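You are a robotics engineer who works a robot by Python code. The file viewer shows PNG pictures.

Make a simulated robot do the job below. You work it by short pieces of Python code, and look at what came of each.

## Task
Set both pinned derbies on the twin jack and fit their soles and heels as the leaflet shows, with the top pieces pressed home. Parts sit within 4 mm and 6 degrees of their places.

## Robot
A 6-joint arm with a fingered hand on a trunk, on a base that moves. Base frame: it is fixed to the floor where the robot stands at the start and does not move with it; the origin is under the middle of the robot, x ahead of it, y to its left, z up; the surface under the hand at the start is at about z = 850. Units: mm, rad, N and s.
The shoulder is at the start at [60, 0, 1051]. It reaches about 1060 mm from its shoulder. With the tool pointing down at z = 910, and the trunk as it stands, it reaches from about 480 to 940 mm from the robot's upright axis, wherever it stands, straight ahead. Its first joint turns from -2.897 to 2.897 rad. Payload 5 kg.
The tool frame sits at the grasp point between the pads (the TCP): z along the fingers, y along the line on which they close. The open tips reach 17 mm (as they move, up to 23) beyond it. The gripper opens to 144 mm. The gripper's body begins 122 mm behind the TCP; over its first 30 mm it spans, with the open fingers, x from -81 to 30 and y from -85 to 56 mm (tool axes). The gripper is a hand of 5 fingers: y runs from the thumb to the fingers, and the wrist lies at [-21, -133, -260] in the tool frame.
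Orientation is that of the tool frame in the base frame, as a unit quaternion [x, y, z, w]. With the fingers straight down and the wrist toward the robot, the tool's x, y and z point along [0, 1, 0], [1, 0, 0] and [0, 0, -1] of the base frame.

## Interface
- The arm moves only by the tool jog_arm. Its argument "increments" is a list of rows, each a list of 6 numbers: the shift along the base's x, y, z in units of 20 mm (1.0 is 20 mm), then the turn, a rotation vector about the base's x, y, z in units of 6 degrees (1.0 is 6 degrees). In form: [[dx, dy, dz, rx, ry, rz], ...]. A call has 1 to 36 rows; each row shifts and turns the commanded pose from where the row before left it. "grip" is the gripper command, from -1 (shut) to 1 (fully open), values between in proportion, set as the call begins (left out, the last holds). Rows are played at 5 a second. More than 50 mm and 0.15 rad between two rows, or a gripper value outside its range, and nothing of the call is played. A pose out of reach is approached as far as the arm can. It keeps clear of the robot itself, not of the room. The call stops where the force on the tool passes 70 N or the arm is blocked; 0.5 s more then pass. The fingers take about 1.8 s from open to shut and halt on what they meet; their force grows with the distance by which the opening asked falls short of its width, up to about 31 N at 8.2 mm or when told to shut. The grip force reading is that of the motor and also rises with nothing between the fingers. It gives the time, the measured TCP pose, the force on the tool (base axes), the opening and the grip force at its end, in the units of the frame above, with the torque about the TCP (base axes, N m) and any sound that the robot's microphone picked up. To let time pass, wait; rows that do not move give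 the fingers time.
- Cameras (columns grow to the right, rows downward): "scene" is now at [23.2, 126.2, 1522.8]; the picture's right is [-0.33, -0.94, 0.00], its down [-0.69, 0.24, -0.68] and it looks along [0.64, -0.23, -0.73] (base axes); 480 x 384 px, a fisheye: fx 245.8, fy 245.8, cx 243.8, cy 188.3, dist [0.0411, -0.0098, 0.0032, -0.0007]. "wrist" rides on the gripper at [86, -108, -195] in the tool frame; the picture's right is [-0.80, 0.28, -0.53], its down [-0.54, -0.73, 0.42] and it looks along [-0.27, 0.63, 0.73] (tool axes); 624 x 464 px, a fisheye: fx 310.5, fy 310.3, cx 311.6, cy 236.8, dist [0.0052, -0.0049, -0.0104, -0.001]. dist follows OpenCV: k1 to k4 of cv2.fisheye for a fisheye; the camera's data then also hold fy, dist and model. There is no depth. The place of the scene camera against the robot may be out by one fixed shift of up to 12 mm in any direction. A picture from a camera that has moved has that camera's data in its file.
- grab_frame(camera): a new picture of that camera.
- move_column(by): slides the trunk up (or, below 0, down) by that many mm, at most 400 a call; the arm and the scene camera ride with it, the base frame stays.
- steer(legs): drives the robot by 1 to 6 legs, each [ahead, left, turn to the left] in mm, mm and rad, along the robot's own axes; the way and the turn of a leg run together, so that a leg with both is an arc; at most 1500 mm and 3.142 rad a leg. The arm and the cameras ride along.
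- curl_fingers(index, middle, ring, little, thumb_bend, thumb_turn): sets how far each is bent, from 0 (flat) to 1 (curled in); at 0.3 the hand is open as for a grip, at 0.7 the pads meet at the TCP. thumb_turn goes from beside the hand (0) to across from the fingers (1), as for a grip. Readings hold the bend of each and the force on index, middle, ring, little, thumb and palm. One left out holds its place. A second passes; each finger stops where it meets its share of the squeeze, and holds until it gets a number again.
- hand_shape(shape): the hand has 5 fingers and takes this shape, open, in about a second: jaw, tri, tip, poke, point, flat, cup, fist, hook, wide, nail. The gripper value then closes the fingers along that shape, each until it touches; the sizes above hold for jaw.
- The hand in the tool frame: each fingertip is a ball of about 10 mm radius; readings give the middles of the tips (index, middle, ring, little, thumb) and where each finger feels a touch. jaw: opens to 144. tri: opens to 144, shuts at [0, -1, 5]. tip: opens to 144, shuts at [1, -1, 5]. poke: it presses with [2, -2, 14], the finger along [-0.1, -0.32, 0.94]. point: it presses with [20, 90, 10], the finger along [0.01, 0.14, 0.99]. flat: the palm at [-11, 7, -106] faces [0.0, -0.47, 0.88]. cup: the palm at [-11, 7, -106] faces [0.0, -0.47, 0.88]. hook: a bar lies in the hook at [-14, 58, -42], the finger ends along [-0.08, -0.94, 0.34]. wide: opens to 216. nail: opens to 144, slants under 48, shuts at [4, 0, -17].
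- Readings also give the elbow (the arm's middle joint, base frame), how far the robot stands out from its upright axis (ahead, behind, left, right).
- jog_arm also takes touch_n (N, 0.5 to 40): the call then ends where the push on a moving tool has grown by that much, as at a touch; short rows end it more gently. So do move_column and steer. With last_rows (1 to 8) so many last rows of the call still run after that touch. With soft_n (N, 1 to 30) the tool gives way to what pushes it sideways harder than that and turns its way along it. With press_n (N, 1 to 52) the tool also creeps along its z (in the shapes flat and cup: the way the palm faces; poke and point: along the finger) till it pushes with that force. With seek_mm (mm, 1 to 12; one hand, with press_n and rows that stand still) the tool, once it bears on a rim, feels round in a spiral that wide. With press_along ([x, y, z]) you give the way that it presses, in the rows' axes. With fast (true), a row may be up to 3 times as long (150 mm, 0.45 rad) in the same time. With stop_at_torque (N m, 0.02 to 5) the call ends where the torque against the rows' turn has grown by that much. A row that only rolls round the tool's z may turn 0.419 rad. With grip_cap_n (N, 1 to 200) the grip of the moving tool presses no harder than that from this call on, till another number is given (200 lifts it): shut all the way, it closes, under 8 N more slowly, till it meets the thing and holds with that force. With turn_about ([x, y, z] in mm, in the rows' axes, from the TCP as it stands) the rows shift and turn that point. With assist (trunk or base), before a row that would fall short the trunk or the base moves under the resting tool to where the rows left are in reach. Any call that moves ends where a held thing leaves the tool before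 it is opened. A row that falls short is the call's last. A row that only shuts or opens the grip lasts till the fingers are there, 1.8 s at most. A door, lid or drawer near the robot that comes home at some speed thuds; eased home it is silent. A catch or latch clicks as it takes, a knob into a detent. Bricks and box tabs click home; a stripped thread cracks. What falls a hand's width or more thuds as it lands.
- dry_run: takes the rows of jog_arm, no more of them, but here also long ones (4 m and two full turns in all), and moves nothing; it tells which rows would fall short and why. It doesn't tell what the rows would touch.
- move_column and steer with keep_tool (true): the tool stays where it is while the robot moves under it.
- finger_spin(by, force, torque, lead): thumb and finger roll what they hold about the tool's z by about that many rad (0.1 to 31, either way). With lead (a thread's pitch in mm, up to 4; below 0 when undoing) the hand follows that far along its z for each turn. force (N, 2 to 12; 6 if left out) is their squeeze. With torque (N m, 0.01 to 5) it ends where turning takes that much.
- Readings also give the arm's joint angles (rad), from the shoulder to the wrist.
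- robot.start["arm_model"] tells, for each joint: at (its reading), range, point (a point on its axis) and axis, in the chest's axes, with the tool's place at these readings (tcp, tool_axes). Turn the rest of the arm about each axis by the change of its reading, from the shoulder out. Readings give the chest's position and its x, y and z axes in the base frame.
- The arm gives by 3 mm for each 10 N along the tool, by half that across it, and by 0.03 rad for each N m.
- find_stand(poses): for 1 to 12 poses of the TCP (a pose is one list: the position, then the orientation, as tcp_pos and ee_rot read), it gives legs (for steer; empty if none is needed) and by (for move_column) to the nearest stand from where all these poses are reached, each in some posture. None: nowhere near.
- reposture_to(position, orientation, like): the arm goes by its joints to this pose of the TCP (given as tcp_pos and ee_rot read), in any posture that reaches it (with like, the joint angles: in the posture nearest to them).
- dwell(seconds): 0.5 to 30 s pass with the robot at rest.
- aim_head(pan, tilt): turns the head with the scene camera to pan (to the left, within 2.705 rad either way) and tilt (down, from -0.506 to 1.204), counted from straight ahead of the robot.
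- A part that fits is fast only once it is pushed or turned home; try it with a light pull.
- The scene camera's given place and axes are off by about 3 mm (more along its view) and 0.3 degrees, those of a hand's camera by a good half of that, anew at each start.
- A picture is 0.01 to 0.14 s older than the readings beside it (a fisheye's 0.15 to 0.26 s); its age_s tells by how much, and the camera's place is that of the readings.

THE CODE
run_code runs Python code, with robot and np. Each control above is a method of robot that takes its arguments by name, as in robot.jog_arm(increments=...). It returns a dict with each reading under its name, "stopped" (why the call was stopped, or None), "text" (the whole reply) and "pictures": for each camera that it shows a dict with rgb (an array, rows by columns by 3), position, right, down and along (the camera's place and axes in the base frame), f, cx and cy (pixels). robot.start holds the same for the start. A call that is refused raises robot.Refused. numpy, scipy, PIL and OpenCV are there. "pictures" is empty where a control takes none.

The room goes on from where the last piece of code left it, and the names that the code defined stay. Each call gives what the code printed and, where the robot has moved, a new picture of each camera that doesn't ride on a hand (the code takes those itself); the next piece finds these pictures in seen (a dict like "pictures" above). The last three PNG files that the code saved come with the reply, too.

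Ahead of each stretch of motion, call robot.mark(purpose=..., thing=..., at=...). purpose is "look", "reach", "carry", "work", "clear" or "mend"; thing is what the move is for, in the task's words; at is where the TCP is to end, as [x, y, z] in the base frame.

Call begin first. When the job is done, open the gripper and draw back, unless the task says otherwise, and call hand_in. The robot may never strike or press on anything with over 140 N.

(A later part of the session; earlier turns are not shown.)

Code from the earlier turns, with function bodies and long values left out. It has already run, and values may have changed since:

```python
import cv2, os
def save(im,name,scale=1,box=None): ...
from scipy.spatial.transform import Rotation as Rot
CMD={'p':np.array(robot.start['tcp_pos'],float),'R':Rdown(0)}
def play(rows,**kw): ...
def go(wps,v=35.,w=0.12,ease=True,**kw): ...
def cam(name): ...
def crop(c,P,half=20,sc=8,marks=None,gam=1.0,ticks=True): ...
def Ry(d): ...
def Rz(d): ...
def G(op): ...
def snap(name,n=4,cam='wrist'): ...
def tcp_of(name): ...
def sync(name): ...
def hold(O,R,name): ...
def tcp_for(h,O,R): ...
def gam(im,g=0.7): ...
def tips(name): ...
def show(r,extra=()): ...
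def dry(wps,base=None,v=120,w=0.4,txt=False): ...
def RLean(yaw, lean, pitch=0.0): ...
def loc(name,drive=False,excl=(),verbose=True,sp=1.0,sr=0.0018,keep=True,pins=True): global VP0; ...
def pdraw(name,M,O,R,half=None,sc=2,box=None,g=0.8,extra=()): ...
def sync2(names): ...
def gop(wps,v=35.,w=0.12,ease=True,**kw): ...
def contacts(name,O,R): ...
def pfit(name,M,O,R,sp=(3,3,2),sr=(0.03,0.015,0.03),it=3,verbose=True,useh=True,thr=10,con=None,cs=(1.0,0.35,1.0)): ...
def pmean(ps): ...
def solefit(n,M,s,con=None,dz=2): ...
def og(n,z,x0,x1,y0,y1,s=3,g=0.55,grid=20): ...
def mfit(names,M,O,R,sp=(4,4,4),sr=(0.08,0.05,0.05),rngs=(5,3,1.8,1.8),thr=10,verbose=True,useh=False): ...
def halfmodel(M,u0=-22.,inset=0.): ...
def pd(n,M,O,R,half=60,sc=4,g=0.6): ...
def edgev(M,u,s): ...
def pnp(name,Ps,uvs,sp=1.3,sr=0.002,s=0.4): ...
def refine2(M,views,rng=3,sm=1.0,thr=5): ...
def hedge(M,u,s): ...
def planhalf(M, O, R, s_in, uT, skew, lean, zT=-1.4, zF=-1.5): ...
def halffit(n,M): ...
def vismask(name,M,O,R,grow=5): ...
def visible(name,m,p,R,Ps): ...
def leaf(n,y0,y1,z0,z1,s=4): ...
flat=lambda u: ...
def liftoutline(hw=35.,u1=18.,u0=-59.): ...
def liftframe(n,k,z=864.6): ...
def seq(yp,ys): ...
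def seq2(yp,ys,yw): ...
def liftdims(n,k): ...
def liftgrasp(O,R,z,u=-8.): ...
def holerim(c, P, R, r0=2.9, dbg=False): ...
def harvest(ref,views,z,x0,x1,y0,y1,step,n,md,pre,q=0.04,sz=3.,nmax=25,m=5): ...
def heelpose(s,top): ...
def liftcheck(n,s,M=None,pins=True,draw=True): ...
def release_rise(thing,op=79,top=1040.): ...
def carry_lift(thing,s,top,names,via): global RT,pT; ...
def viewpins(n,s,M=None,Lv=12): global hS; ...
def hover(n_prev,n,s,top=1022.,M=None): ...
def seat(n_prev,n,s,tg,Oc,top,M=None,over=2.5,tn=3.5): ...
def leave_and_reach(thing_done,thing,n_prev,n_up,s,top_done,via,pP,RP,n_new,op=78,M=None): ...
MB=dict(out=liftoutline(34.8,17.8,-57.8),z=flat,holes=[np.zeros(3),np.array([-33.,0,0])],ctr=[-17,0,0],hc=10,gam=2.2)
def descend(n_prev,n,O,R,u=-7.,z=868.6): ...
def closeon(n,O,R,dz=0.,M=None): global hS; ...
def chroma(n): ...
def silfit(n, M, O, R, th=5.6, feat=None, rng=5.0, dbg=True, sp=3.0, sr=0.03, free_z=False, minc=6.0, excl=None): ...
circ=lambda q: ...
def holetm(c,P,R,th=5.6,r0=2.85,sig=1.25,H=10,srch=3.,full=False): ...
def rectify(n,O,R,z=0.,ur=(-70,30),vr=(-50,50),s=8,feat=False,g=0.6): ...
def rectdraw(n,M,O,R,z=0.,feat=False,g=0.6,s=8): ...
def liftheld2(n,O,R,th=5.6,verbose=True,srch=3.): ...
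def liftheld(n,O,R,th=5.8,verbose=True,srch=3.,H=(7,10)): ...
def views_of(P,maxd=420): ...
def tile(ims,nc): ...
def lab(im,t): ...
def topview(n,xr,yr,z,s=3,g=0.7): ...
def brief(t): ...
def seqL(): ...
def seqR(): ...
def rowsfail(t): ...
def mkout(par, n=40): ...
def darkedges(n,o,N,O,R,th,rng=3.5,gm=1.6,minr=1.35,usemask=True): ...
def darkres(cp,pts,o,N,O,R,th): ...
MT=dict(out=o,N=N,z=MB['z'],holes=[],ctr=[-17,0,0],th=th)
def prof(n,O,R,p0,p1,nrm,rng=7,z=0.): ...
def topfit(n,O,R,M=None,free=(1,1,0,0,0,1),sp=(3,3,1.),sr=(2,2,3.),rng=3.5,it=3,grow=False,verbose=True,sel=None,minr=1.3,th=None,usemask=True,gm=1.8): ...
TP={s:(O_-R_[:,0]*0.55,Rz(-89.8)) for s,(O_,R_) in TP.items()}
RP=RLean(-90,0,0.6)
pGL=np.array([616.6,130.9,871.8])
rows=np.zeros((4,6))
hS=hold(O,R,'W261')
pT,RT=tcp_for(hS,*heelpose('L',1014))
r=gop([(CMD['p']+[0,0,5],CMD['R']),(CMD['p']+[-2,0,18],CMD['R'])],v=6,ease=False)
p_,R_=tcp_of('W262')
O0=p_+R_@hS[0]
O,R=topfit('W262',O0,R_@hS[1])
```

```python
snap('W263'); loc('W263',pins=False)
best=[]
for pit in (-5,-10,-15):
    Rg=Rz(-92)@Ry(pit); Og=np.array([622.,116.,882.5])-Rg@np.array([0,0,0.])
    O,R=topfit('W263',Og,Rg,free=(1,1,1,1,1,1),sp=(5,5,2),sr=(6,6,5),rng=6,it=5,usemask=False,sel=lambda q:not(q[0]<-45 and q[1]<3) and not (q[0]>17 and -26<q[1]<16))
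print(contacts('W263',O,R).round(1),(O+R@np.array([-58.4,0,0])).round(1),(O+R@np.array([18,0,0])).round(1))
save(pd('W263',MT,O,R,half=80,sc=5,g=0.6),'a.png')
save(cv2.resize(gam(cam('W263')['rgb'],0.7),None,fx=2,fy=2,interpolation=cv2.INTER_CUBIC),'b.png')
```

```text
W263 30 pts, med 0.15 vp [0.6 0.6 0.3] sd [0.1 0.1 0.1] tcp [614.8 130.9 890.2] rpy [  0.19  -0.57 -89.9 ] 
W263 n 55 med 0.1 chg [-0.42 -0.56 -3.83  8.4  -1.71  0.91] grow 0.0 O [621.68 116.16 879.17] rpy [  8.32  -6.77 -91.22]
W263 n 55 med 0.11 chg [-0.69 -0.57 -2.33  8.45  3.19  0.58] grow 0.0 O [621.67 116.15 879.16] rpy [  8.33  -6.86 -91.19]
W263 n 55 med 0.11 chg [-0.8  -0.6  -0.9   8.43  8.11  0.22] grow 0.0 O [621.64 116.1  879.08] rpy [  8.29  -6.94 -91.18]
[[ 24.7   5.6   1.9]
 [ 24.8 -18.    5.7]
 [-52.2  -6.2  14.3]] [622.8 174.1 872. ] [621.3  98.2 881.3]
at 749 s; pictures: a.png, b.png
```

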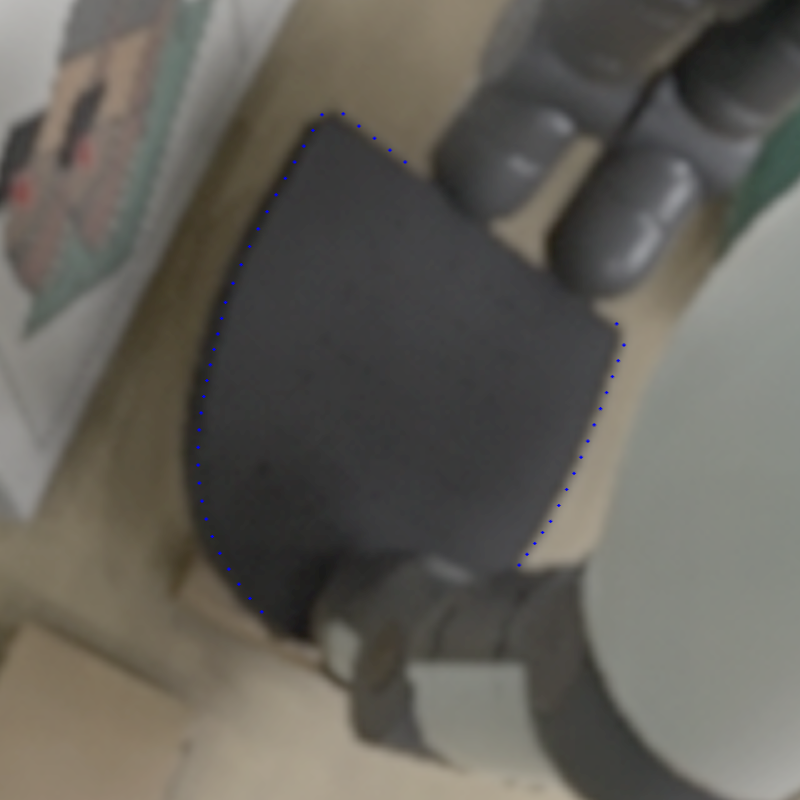

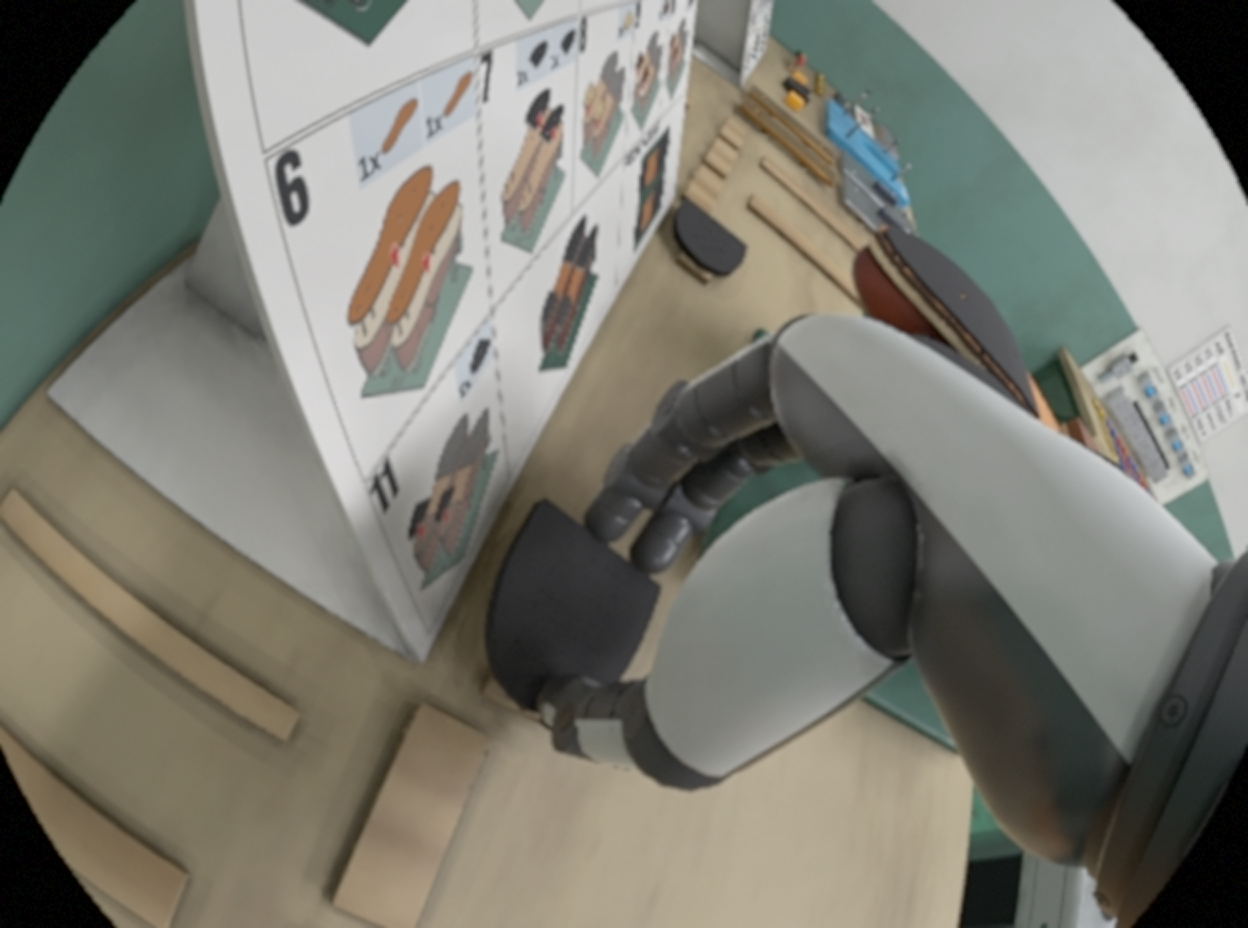

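```python
sync('W263'); p0=CMD['p'].copy()
robot.mark(purpose='mend',thing='left top piece',at=(p0+[-2.5,-5.3,-10.5]).round(0).tolist())
r=gop([(p0+[-2.5,-5.3,-5],RP),(p0+[-2.5,-5.3,-10.5],RP)],v=3.2,ease=False,touch_n=2.5); show(r,['finger forces','touch'])
snap('W264'); loc('W264',pins=False)
r=play(np.zeros((2,6)),grip=G(84)); show(r,['finger forces','fingertips'])
snap('W265'); loc('W265',pins=False)
O,R=topfit('W265',np.array([619,110.5,864.6]),Rz(-91),rng=6,it=4); print(contacts('W265',O,R).round(1))
save(np.hstack([crop(cam('W264'),[285,295],half=80,sc=4,gam=0.6),pd('W265',MT,O,R,half=80,sc=4,g=0.6)]),'a.png')
```

```text
stopped: stopped in row 6: the force on the tool changed by as much as was asked; the commanded pose now lies on the row's line, as far along as the tool got | tcp_pos: [610.6, 126.8, 881.3] | wrist_force: [0.3, 0.0, -0.2] | torque: [0.05, -0.01, -0.03] | opening: 57.9 | grasp_force: 0.1 | finger forces: [0.1, 0.1, 0.0, 0.1, 0.5, 0.0] | touch: [None, None, None, None, [0.0, -40.8, 14.6]]
W264 24 pts, med 0.18 vp [ 0.  -0.4 -0.3] sd [0.1 0.1 0.1] tcp [611.7 125.9 880.6] rpy [ 3.000e-02 -9.200e-01 -8.994e+01] 
tcp_pos: [610.5, 126.9, 881.0] | wrist_force: [-0.4, -0.3, -1.7] | torque: [0.01, 0.0, -0.02] | opening: 83.4 | grasp_force: 0.0 | finger forces: [0.0, 0.0, 0.0, 0.0, 0.0, 0.0] | fingertips: [[12.4, 51.4, 5.9], [-11.2, 51.8, 4.9], [-35.0, -10.1, -78.0], [-51.2, -11.1, -88.1], [0.3, -52.2, 3.8]]
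W265 26 pts, med 0.19 vp [-0.1 -0.2 -0.2] sd [0.1 0.1 0.1] tcp [611.5 126.2 880.4] rpy [  0.    -1.   -89.95] 
W265 n 64 med 0.2 chg [-0.91  1.23  0.    0.    0.   -1.43] grow 0.0 O [619.82 111.4  864.6 ] rpy [  0.     0.   -92.43]
[[ 36.5   5.7  10.8]
 [ 37.9 -17.9  11.8]
 [-66.5 -10.9  11.1]]
at 752 s; pictures: scene, a.png
```

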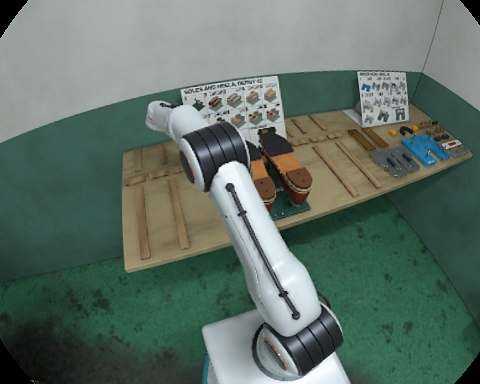

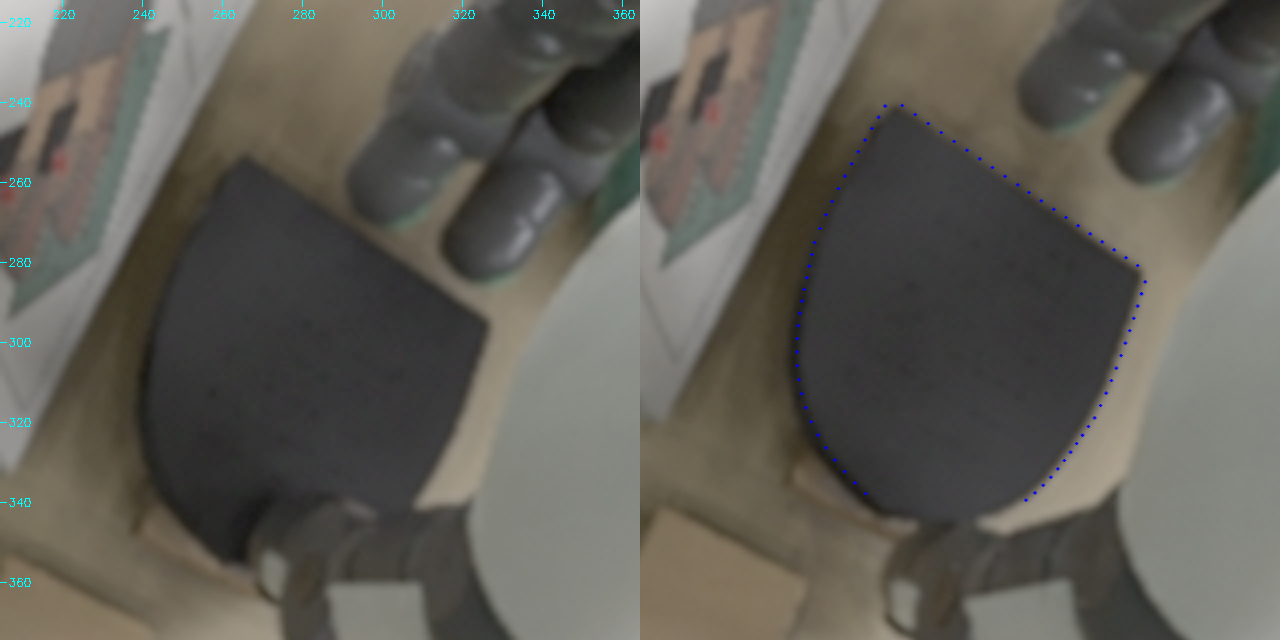

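```python
OL2,RL2=O,R
save(np.hstack([lab(topview(n,(590,670),(150,210),858.6,s=9,g=0.7),n) for n in ('W259','W265')]),'a.png')
save(np.hstack([lab(topview(n,(590,670),(70,210),858.6,s=5,g=0.7),n) for n in ('W132','W210','W237')]),'b.png')
print(cam('W259')['position'],cam('W265')['position'])
```

```text
[ 702.82992688  238.02079166 1118.39217954] [ 695.90938137  234.78539232 1072.60518486]
at 752 s; pictures: a.png, b.png
```

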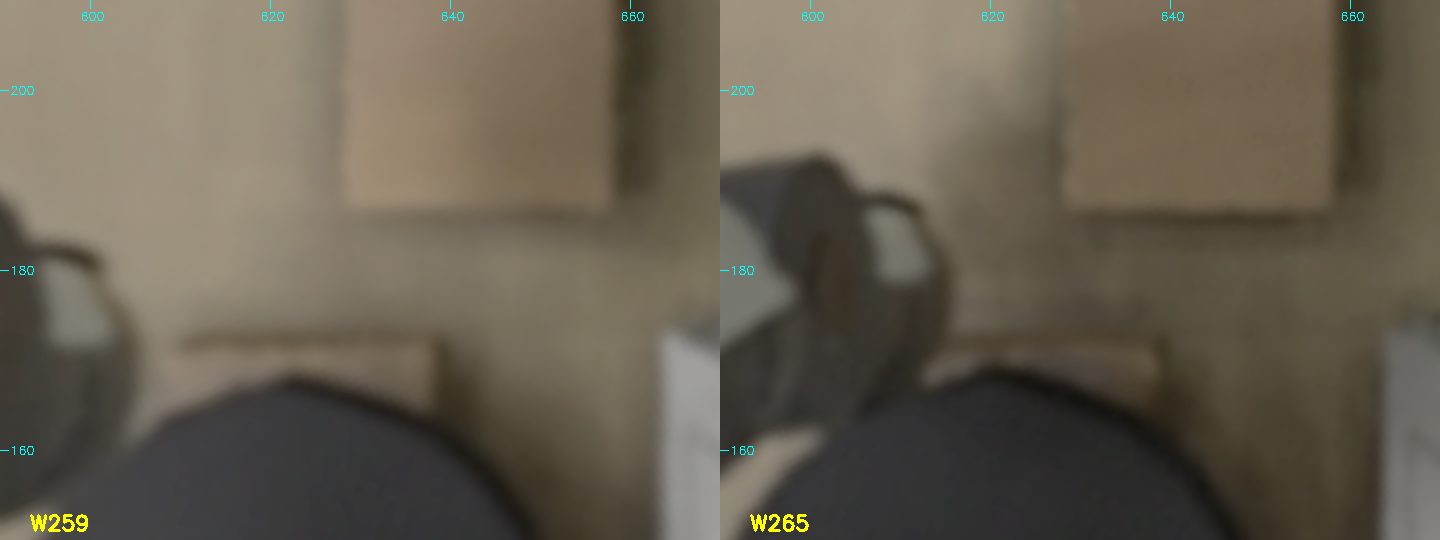

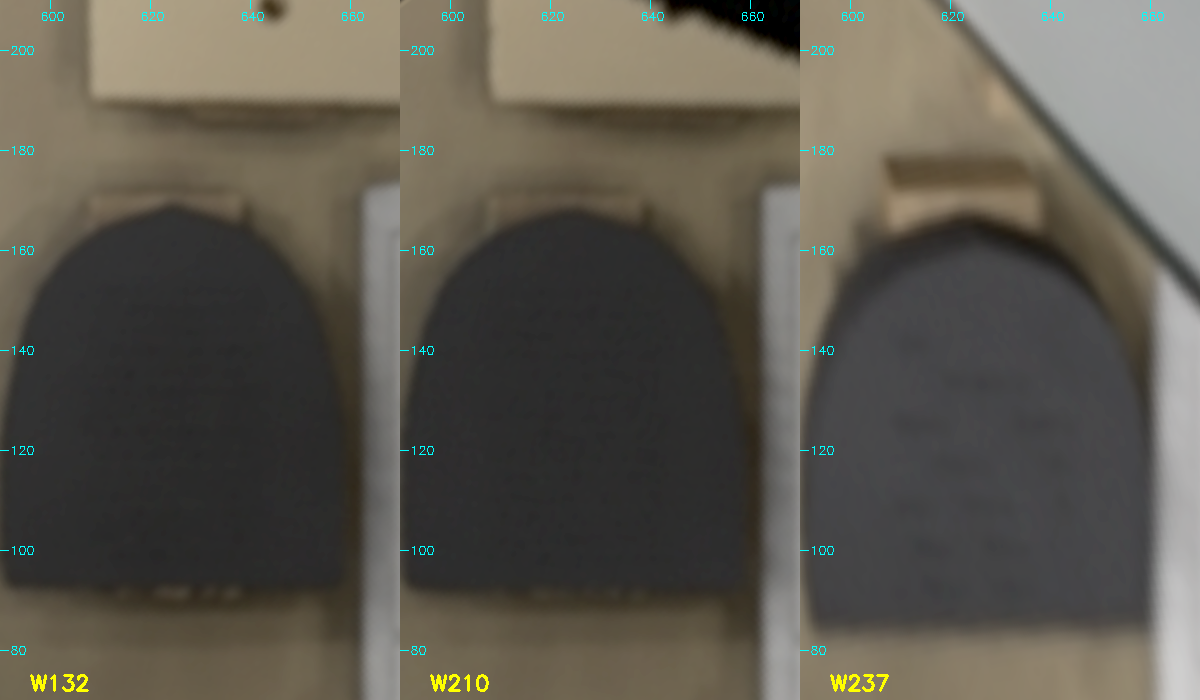

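```python
sync('W265'); RP2=RLean(-92.2,0,0.6); pG2=np.array([619.4,130.0,869.6])
robot.mark(purpose='reach',thing='left top piece',at=pG2.round(0).tolist())
r=gop([(pG2+[0,0,10],RP2),(pG2+[0,0,6],RP2)],v=6,ease=False,grip=G(80)); show(r,['fingertips'])
snap('W266'); loc('W266',pins=False)
O,R=topfit('W266',OL2,RL2); print(contacts('W266',O,R).round(1)); print(tips('W266')[[0,1,4]].round(1))
save(pd('W266',MT,O,R,half=80,sc=5,g=0.6),'a.png')
```

```text
tcp_pos: [619.0, 130.0, 875.1] | wrist_force: [-1.4, -0.4, -0.2] | torque: [0.05, -0.01, 0.01] | opening: 80.2 | grasp_force: 0.2 | fingertips: [[11.6, 50.0, 6.3], [-12.4, 49.6, 4.9], [-35.0, -10.1, -78.0], [-51.3, -10.5, -87.8], [0.6, -51.0, 4.2]]
W266 22 pts, med 0.21 vp [-0.6 -0.1  0.2] sd [0.1 0.1 0.1] tcp [619.1 129.7 875.3] rpy [-2.000e-02 -6.600e-01 -9.193e+01] 
W266 n 33 med 0.24 chg [ 0.03 -0.1   0.    0.    0.   -0.25] grow 0.0 O [619.65 111.37 864.6 ] rpy [  0.     0.   -92.68]
[[ 31.7  10.8   4.9]
 [ 31.6 -13.2   6.3]
 [-69.2  -1.5   5.9]]
[[629.   79.2 869.5]
 [605.   80.5 870.9]
 [621.4 180.6 870.5]]
at 753 s; pictures: scene, a.png
```

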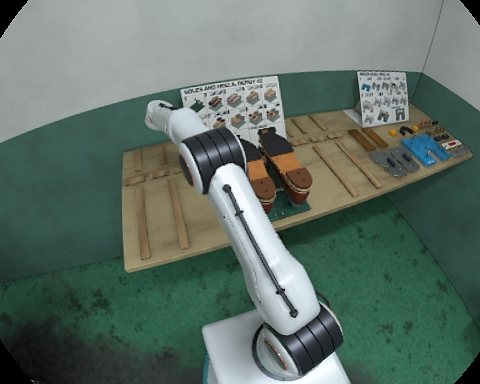

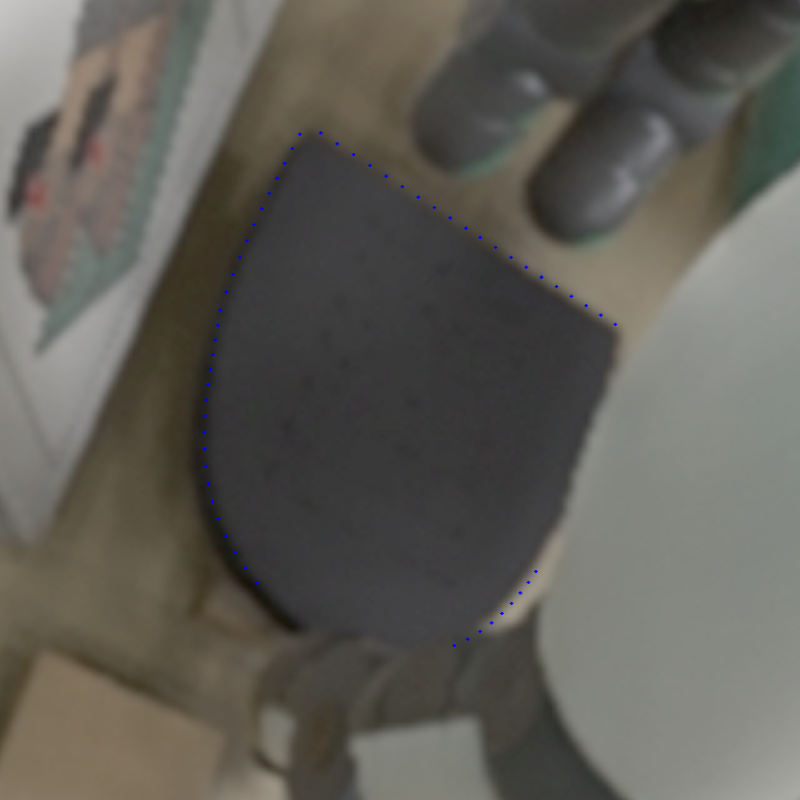

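```python
sync('W266'); p0=CMD['p'].copy()
r=gop([(p0+[0.7,0,-5.9],RP2)],v=2.0,ease=False,touch_n=2.5); show(r,['finger forces','touch'])
snap('W267'); loc('W267',pins=False)
O,R=topfit('W267',OL2,RL2); print(contacts('W267',O,R).round(1)); print(tips('W267')[[0,1,4]].round(1))
```

```text
tcp_pos: [619.6, 130.8, 869.7] | wrist_force: [-0.2, 0.8, 0.3] | torque: [0.0, 0.02, 0.0] | opening: 80.5 | grasp_force: 0.0 | finger forces: [0.0, 0.0, 0.0, 0.0, 0.3, 0.1] | touch: [None, None, None, None, [0.1, -41.2, 5.1]]
W267 22 pts, med 0.24 vp [ 0.5 -0.6  1.3] sd [0.1 0.1 0.1] tcp [619.8 129.6 870.8] rpy [  0.14  -0.21 -92.41] 
W267 n 27 med 0.23 chg [-0.01 -0.27  0.    0.    0.   -0.33] grow 0.0 O [619.46 111.43 864.6 ] rpy [  0.     0.   -92.76]
[[ 31.8  11.4   0.1]
 [ 31.6 -12.6   1.4]
 [-69.1  -0.2   1.8]]
[[629.3  79.1 864.7]
 [605.4  80.5 866. ]
 [622.6 180.5 866.4]]
at 754 s; pictures: scene
```

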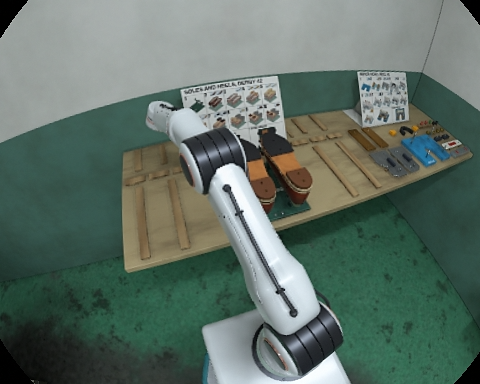

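```python
rows=np.zeros((4,6)); rows[0,2]=-0.8/20
r=play(rows,grip=G(60),grip_cap_n=8); show(r,['finger forces','touch','fingertips'])
snap('W268'); loc('W268',pins=False)
O,R=topfit('W268',O,R); print(contacts('W268',O,R).round(1)); hS=hold(O,R,'W268')
tc=r['touch']; ft=r['fingertips']; print([(np.array(tc[i])-ft[i]).round(1).tolist() for i in (0,1,4) if tc[i]])
```

```text
tcp_pos: [619.8, 129.5, 869.4] | wrist_force: [-0.4, 1.7, 3.0] | torque: [-0.03, -0.01, 0.04] | opening: 70.3 | grasp_force: 7.6 | finger forces: [3.5, 3.8, 0.0, 0.0, 8.4, 0.0] | touch: [[12.2, 36.6, 5.6], [-12.5, 37.2, 8.6], None, None, [1.2, -40.0, 6.0]] | fingertips: [[12.3, 45.3, 5.6], [-11.9, 44.8, 6.2], [-34.5, -9.1, -89.7], [-51.0, -9.6, -97.9], [-0.8, -47.8, 3.9]]
W268 21 pts, med 0.26 vp [0.2 0.2 0.1] sd [0.1 0.1 0.1] tcp [620.1 129.5 868.8] rpy [  0.12  -0.24 -92.37] 
W268 n 24 med 0.27 chg [ 1.55  0.59  0.    0.    0.   -0.08] grow 0.0 O [619.95 109.85 864.6 ] rpy [  0.     0.   -92.84]
[[ 25.6  11.9  -1.2]
 [ 25.3 -12.3  -1.9]
 [-67.4  -2.    0.1]]
[[-0.1, -8.7, 0.0], [-0.6, -7.6, 2.4], [2.0, 7.8, 2.1]]
at 756 s; pictures: scene
```

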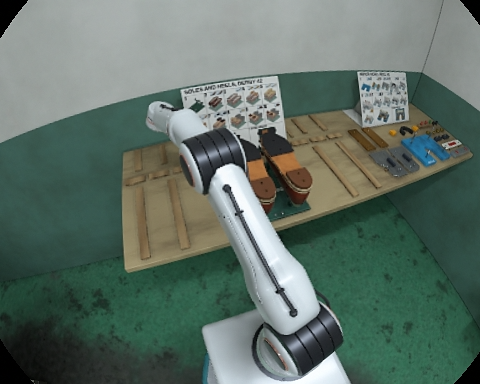

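```python
pT,RT=tcp_for(hS,*heelpose('L',1014))
robot.mark(purpose='carry',thing='left top piece',at=pT.round(0).tolist())
sync('W268'); r=gop([(CMD['p']+[0,0,8],CMD['R'])],v=2.7,ease=False); show(r,['finger forces','touch','fingertips'])
tc=r['touch']; ft=r['fingertips']; print([(np.array(tc[i])-ft[i]).round(1).tolist() for i in (0,1,4) if tc[i]])
snap('W269'); loc('W269',pins=False)
p_,R_=tcp_of('W269'); O0=p_+R_@hS[0]; O,R=topfit('W269',O0,R_@hS[1]); print(contacts('W269',O,R).round(1))
tipsel=lambda q:not(q[0]<-50 and q[1]<5) and not (q[0]>17 and -22<q[1]<22) and not (q[1]<-5 and -42<q[0]<17)
O2,R2=topfit('W269',O0,R_@hS[1],free=(1,1,1,1,1,1),sp=(3,3,1.5),sr=(2,2,3),usemask=False,sel=tipsel); print(contacts('W269',O2,R2).round(1))
save(np.hstack([pd('W268',MT,*(lambda p,R:(p+R@hS[0],R@hS[1]))(*tcp_of('W268')),half=80,sc=4,g=0.6),pd('W269',MT,O0,R_@hS[1],half=80,sc=4,g=0.6)]),'a.png')
```

```text
tcp_pos: [619.7, 128.5, 878.5] | wrist_force: [0.9, 0.2, 0.3] | torque: [0.03, 0.01, 0.02] | opening: 69.7 | grasp_force: 8.5 | finger forces: [3.8, 3.4, 0.0, 0.0, 7.2, 0.0] | touch: [[12.4, 36.8, 6.6], [-12.6, 36.8, 6.9], None, None, [1.1, -39.5, 4.1]] | fingertips: [[12.3, 45.3, 5.6], [-11.9, 44.8, 6.2], [-34.3, -6.3, -93.3], [-52.3, -7.1, -101.1], [0.3, -46.8, 4.1]]
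[[0.1, -8.5, 1.0], [-0.7, -8.0, 0.7], [0.8, 7.3, 0.0]]
W269 23 pts, med 0.23 vp [ 0.4  1.1 -0.5] sd [0.1 0.1 0.1] tcp [621.  130.3 877. ] rpy [  0.13  -0.14 -92.39] 
W269 n 30 med 0.09 chg [-0.11 -0.01 -0.    0.    0.   -0.09] grow 0.0 O [620.77 110.76 872.77] rpy [  0.     0.11 -92.97]
[[ 25.7  12.   -1.2]
 [ 25.4 -12.2  -1.9]
 [-66.3  -0.9  -0.1]]
W269 n 37 med 0.07 chg [ 0.65 -0.21 -1.18  0.37 -0.17 -0.15] grow 0.0 O [620.51 110.   871.63] rpy [ 3.700e-01 -7.000e-02 -9.302e+01]
[[ 24.9  12.2  -0.2]
 [ 24.7 -12.   -0.7]
 [-67.1  -0.8   1.2]]
at 757 s; pictures: scene, a.png
```

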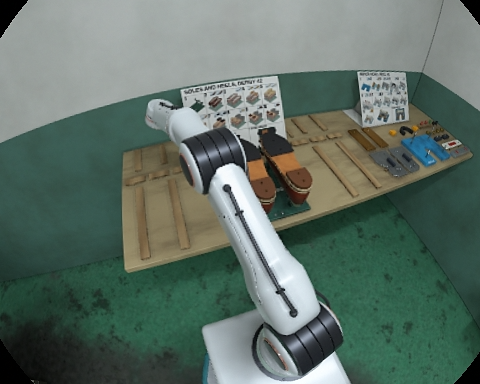

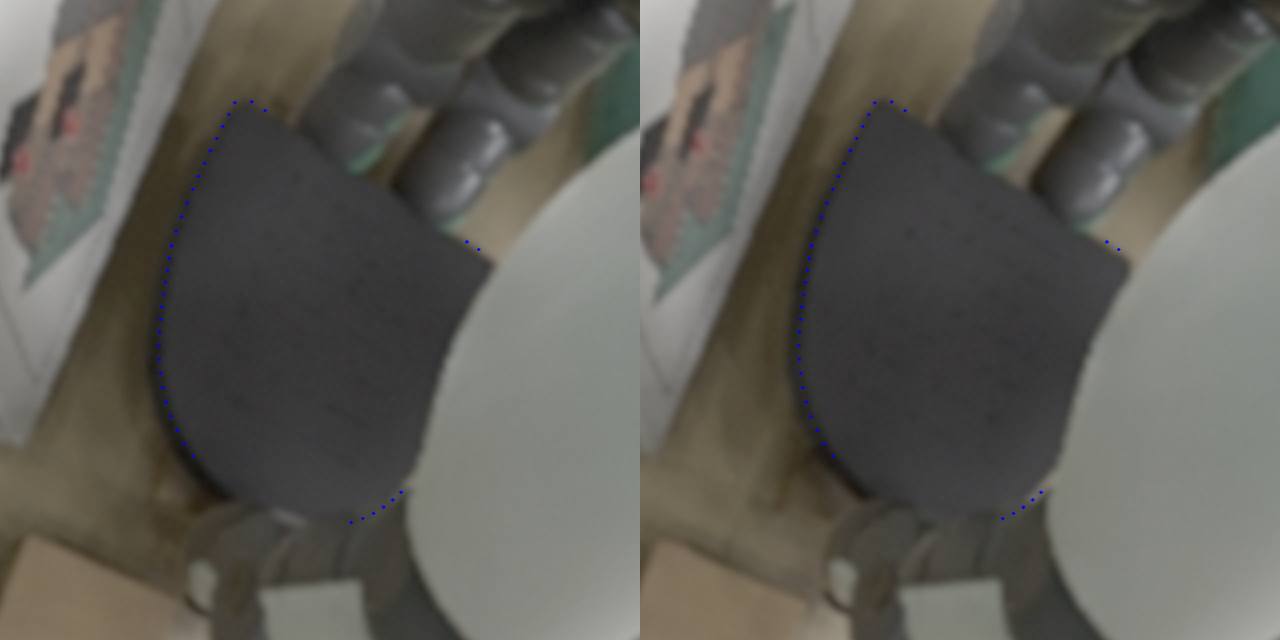

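```python
hS=hold(O-R[:,2]*0.2+R[:,0]*0.0,R,'W269'); print(hS[0],Rot.from_matrix(hS[1]).as_euler('xyz',degrees=True).round(2))
sync2(['W268','W269']); pT,RT=tcp_for(hS,*heelpose('L',1014)); print(pT,np.degrees(np.arctan2(RT[1,1],RT[0,1])))
w=[(np.array((619,133,915.)),RP2),(np.array((615,142,975.)),RLean(-88,0,.6)),(np.array((590,145,1042.)),RLean(-72,0,.6)),(np.array((480,70,1060.)),RLean(-35,0,.6)),(np.array((388,12,1054.)),RT)]
t=dry(w+[(pT+[0,0,25],RT),(pT,RT)]); print(t); assert t.startswith('every')
r=gop(w,v=26,w=0.12); show(r,['finger forces','touch','fingertips'])
snap('W270'); loc('W270',pins=False)
p_,R_=tcp_of('W270'); O0=p_+R_@hS[0]; O,R=topfit('W270',O0,R_@hS[1],minr=1.15); print(contacts('W270',O,R).round(1))
save(pdraw('W270',MT,O,R,g=0.8),'a.png')
save(np.hstack([rectdraw('W270',MB,*heelpose('L',1007.7),s=7,g=0.8),rectdraw('W270',MT,O,R,s=7,g=0.7)]),'b.png')
```

```text
[ 0.58112702 19.51626445  4.46278679] [179.87  -0.24  90.57]
[ 311.35292789   22.36662787 1018.37893356] 1.0045223688086873
every row is in reach
tcp_pos: [386.8, 11.6, 1055.3] | wrist_force: [-0.5, 0.1, -0.6] | torque: [0.0, 0.03, 0.0] | opening: 70.5 | grasp_force: 8.6 | finger forces: [3.6, 3.8, 0.1, 0.0, 7.3, 0.0] | touch: [[12.2, 37.0, 7.7], [-12.2, 36.9, 6.2], None, None, [1.3, -38.7, 4.1]] | fingertips: [[12.3, 45.3, 5.6], [-11.7, 45.0, 5.2], [-34.3, -6.3, -93.3], [-52.3, -7.1, -101.1], [0.3, -46.8, 4.1]]
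W270 39 pts, med 0.05 vp [-0.3  0.5  0.9] sd [0.2 0.5 0.5] tcp [ 386.6   11.7 1055.4] rpy [ 0.45 -0.16  0.78] 
W270 n 28 med 0.08 chg [ 0.57  0.29  0.    0.    0.   -1.21] grow 0.0 O [ 406.68   12.52 1050.99] rpy [ 0.32  0.1  -0.99]
[[ 24.8  12.6  -1. ]
 [ 25.3 -11.4  -0.7]
 [-66.8  -2.3   0.1]]
at 762 s; pictures: scene, a.png, b.png
```

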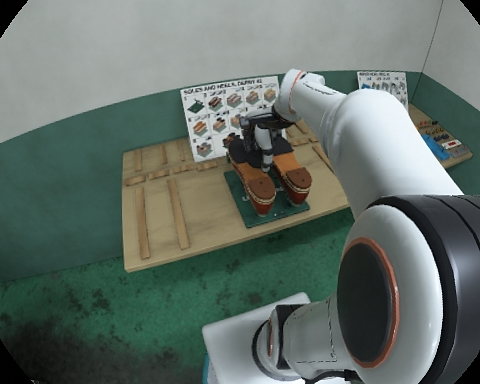

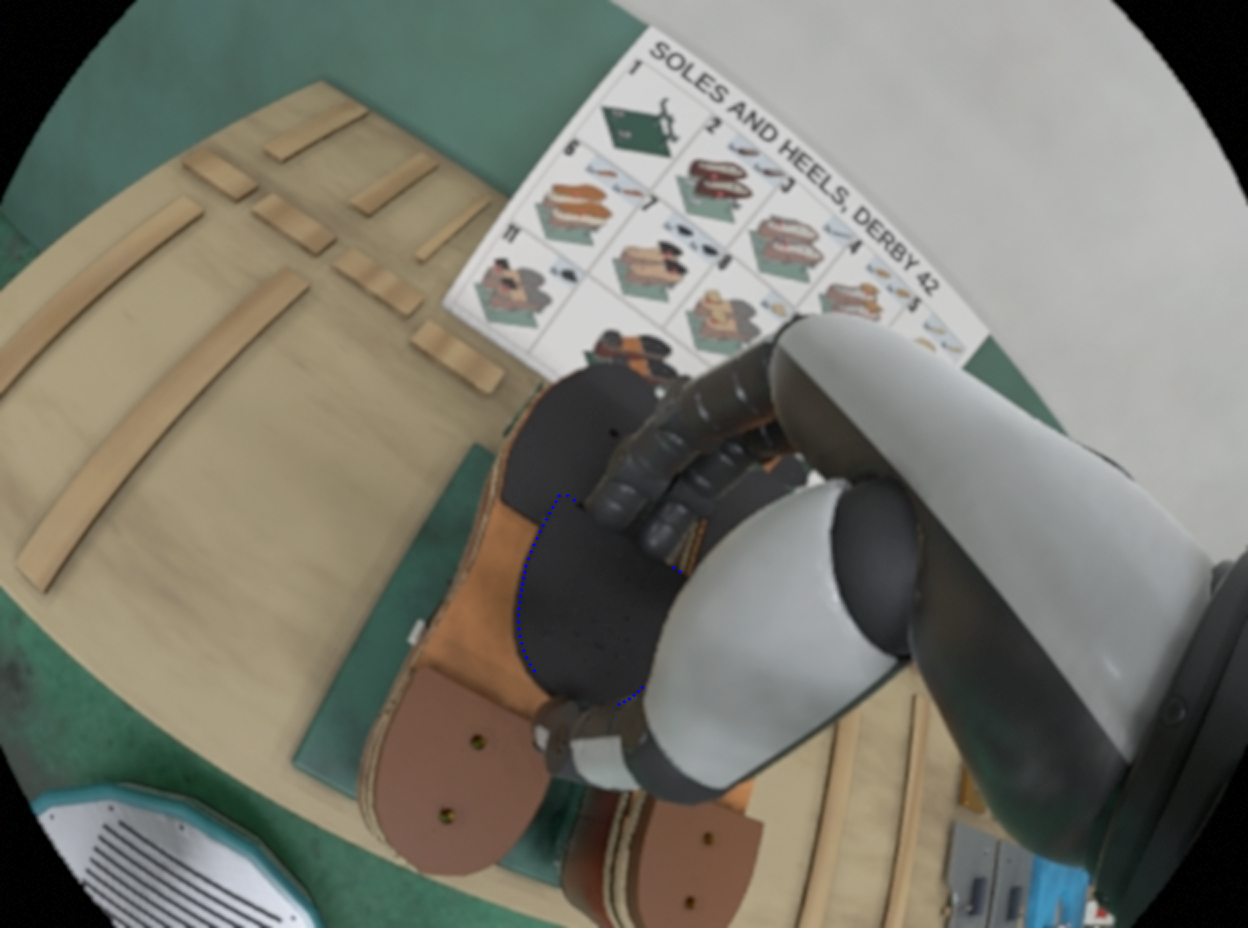

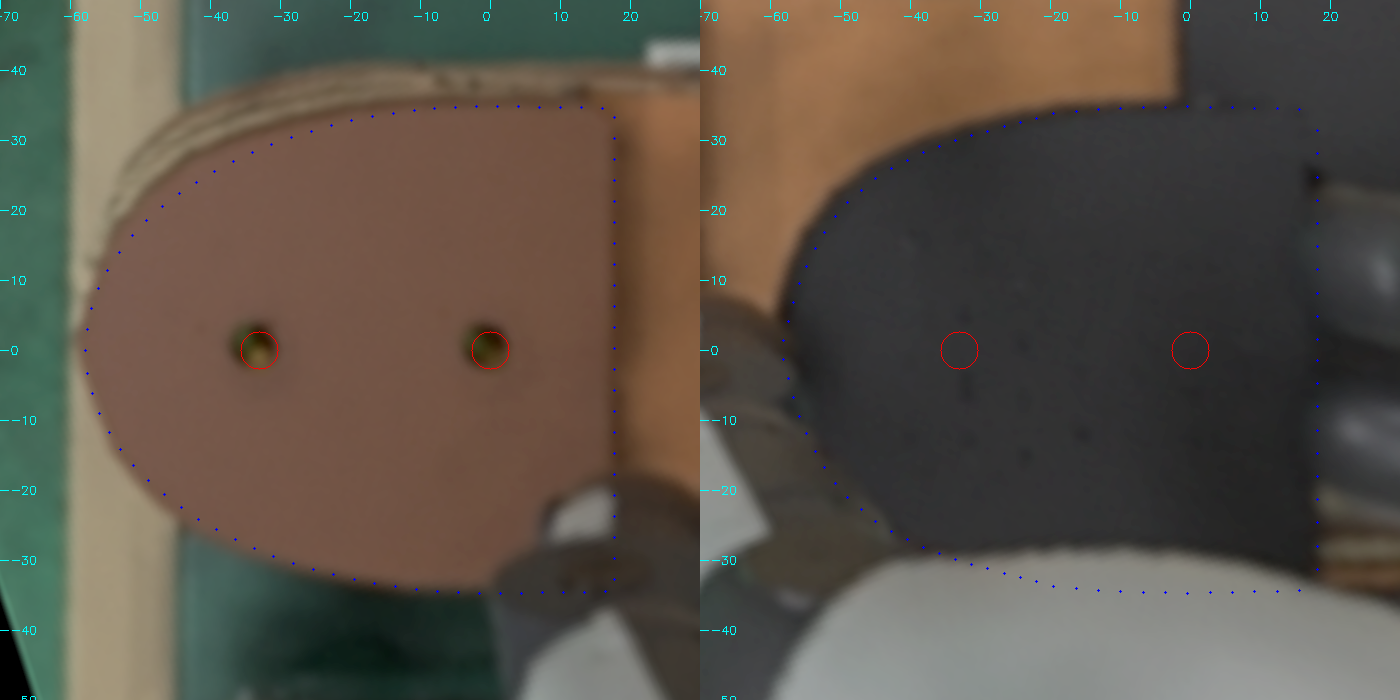

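```python
sync('W270'); pH,RH=tcp_for(hS,*heelpose('L',1022.5))
r=gop([(pH+[5,-1,14],RH),(pH+[0,0,5],RH),(pH,RH)],v=14); show(r,['finger forces','touch'])
snap('W271'); loc('W271',pins=False)
p_,R_=tcp_of('W271'); O0=p_+R_@hS[0]; R00=R_@hS[1]; print(O0.round(2),Rot.from_matrix(R00).as_euler('xyz',degrees=True).round(2))
O,R=topfit('W271',O0,R00,minr=1.15); print(contacts('W271',O,R).round(1))
save(pdraw('W271',MT,O0,R00,g=0.8),'a.png')
save(np.hstack([rectdraw('W271',MB,*heelpose('L',1007.7),s=7,g=0.7),rectdraw('W271',MT,O0,R00,s=7,g=0.7)]),'b.png')
```

```text
tcp_pos: [311.5, 23.0, 1025.4] | wrist_force: [0.8, -0.5, -0.8] | torque: [-0.01, 0.04, 0.0] | opening: 70.5 | grasp_force: 7.3 | finger forces: [3.6, 3.8, 0.0, 0.1, 7.2, 0.0] | touch: [[13.0, 36.3, 7.0], [-12.6, 36.4, 5.6], None, None, [0.8, -38.9, 3.7]]
W271 44 pts, med 0.06 vp [ 0.6 -0.7  2.4] sd [0.3 0.5 0.6] tcp [ 312.2   22.4 1027.1] rpy [ 0.06 -0.73  1.04] 
[ 331.79   23.36 1022.92] [-0.06 -0.49  0.47]
W271 n 24 med 0.64 chg [ 3.03  1.52 -0.    0.    0.    7.73] grow 0.0 O [ 334.63   27.18 1022.94] rpy [-0.12 -0.48  8.2 ]
[[ 23.7   5.   -1. ]
 [ 20.4 -18.7  -0.7]
 [-69.2   4.6   0.1]]
at 764 s; pictures: scene, a.png, b.png
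```

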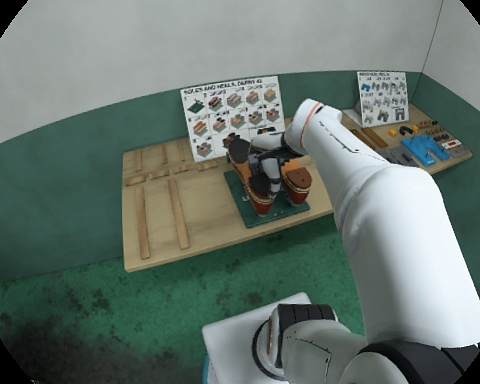

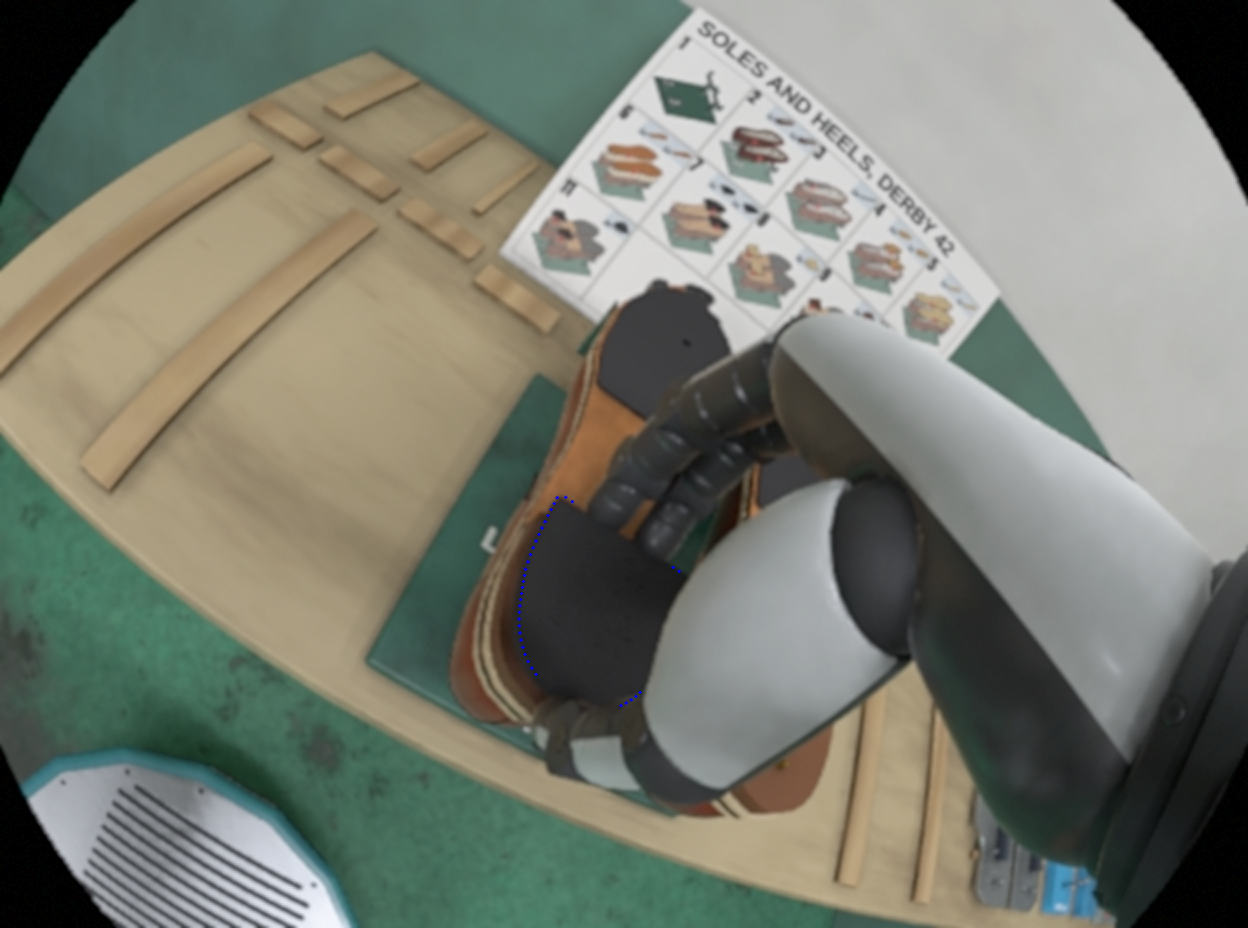

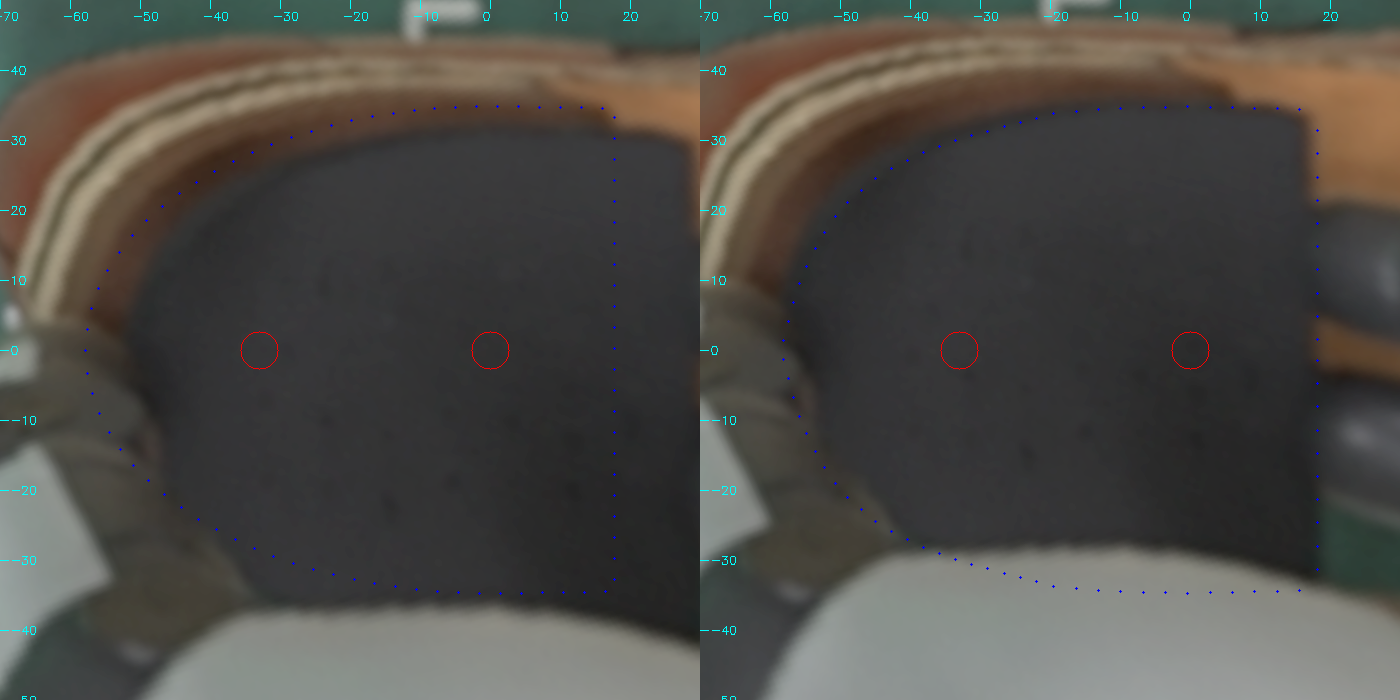

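```python
snap('W272'); loc('W272',pins=False)
ims=[]
for n in ('W270','W272'):
    ims.append(lab(topview(n,(255,365),(10,80),993.,s=6,g=0.7),n))
save(np.vstack(ims),'a.png')
ims=[]
for n in ('W258','W270','W272'):
    ims.append(lab(topview(n,(283,313),(-113,-83),1007.7,s=12,g=0.7),n))
for n in ('W240','W270','W272'):
    ims.append(lab(topview(n,(497,527),(8,38),1001,s=12,g=0.5),n))
save(tile(ims,3),'b.png')
```

```text
W272 44 pts, med 0.06 vp [ 0.6 -0.8  2.6] sd [0.3 0.5 0.6] tcp [ 312.2   22.4 1027.3] rpy [ 0.07 -0.71  1.05]
at 764 s; pictures: a.png, b.png
```

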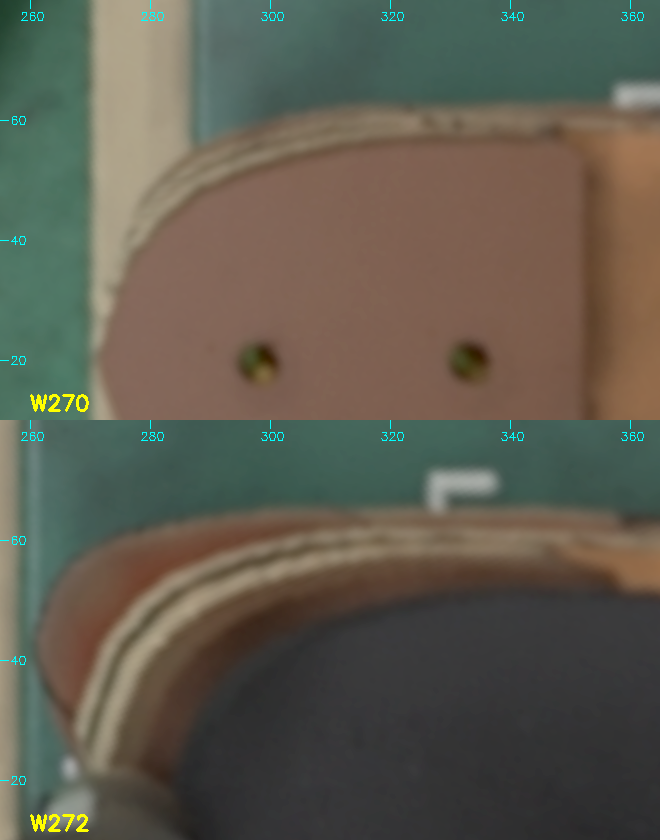

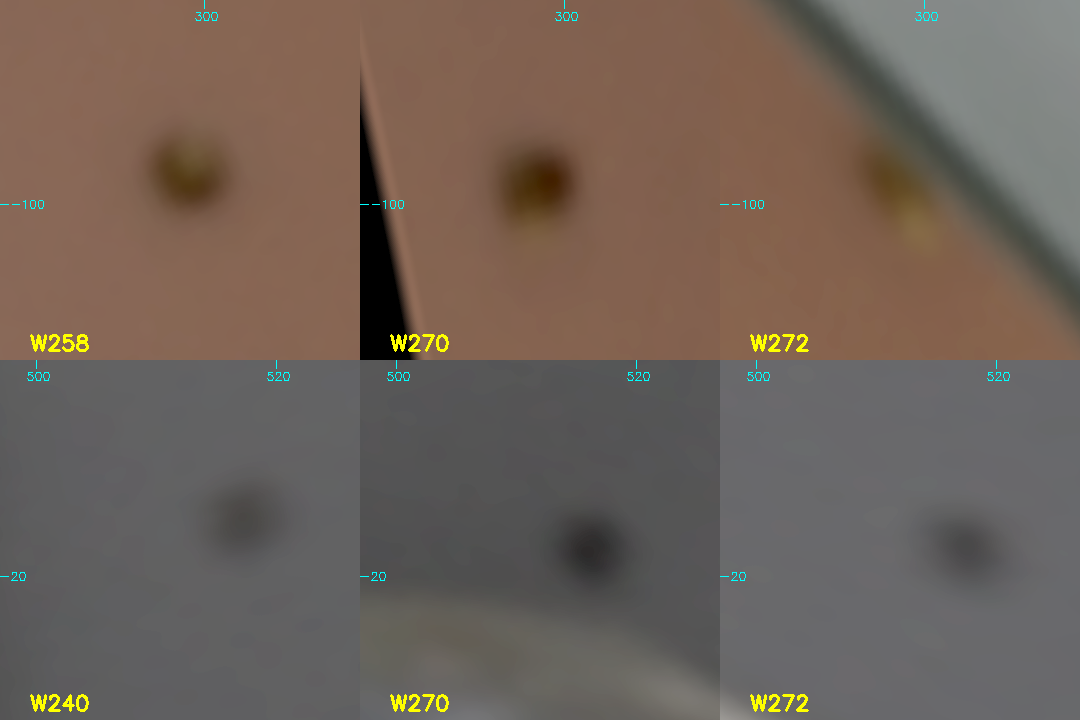

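```python
sync('W272'); p_,R_=tcp_of('W272'); O0=p_+R_@hS[0]; R00=R_@hS[1]
pA,RA=tcp_for(hS,*heelpose('L',O0[2])); print((pA-p_).round(2), np.degrees(Rot.from_matrix(RA@R_.T).as_rotvec()).round(2))
r=go([(pA+[0,0,-1.5],RA),(pA+[0,0,-12],RA)],v=1.5,ease=False,touch_n=3.0); show(r,['finger forces','touch'])
snap('W273'); loc('W273',pins=False)
p_,R_=tcp_of('W273'); O0=p_+R_@hS[0]; R00=R_@hS[1]; print(O0.round(2),Rot.from_matrix(R00).as_euler('xyz',degrees=True).round(2))
save(np.hstack([crop(cam('W273'),[285,305],half=75,sc=5,gam=0.7),rectdraw('W273',MT,O0,R00,s=7.5,g=0.7)]),'b.png')
```

```text
[-0.86  0.01  0.16] [ 0.05  0.47 -0.04]
stopped: stopped in row 8: the force on the tool changed by as much as was asked; the commanded pose now lies on the row's line, as far along as the tool got | tcp_pos: [311.7, 21.9, 1020.2] | wrist_force: [-1.6, 0.3, -0.3] | torque: [0.02, -0.02, -0.03] | opening: 70.5 | grasp_force: 7.9 | finger forces: [3.8, 3.7, 0.0, 0.0, 7.3, 0.1] | touch: [[13.3, 37.2, 6.0], [-11.6, 36.8, 5.2], None, None, [0.6, -39.2, 4.1]]
W273 44 pts, med 0.08 vp [0.4 1.  0.1] sd [0.2 0.3 0.6] tcp [ 311.6   22.8 1020. ] rpy [-0.2  -0.05  1.  ] 
[ 331.13   23.71 1015.57] [-0.32  0.18  0.43]
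at 766 s; pictures: scene, b.png
```

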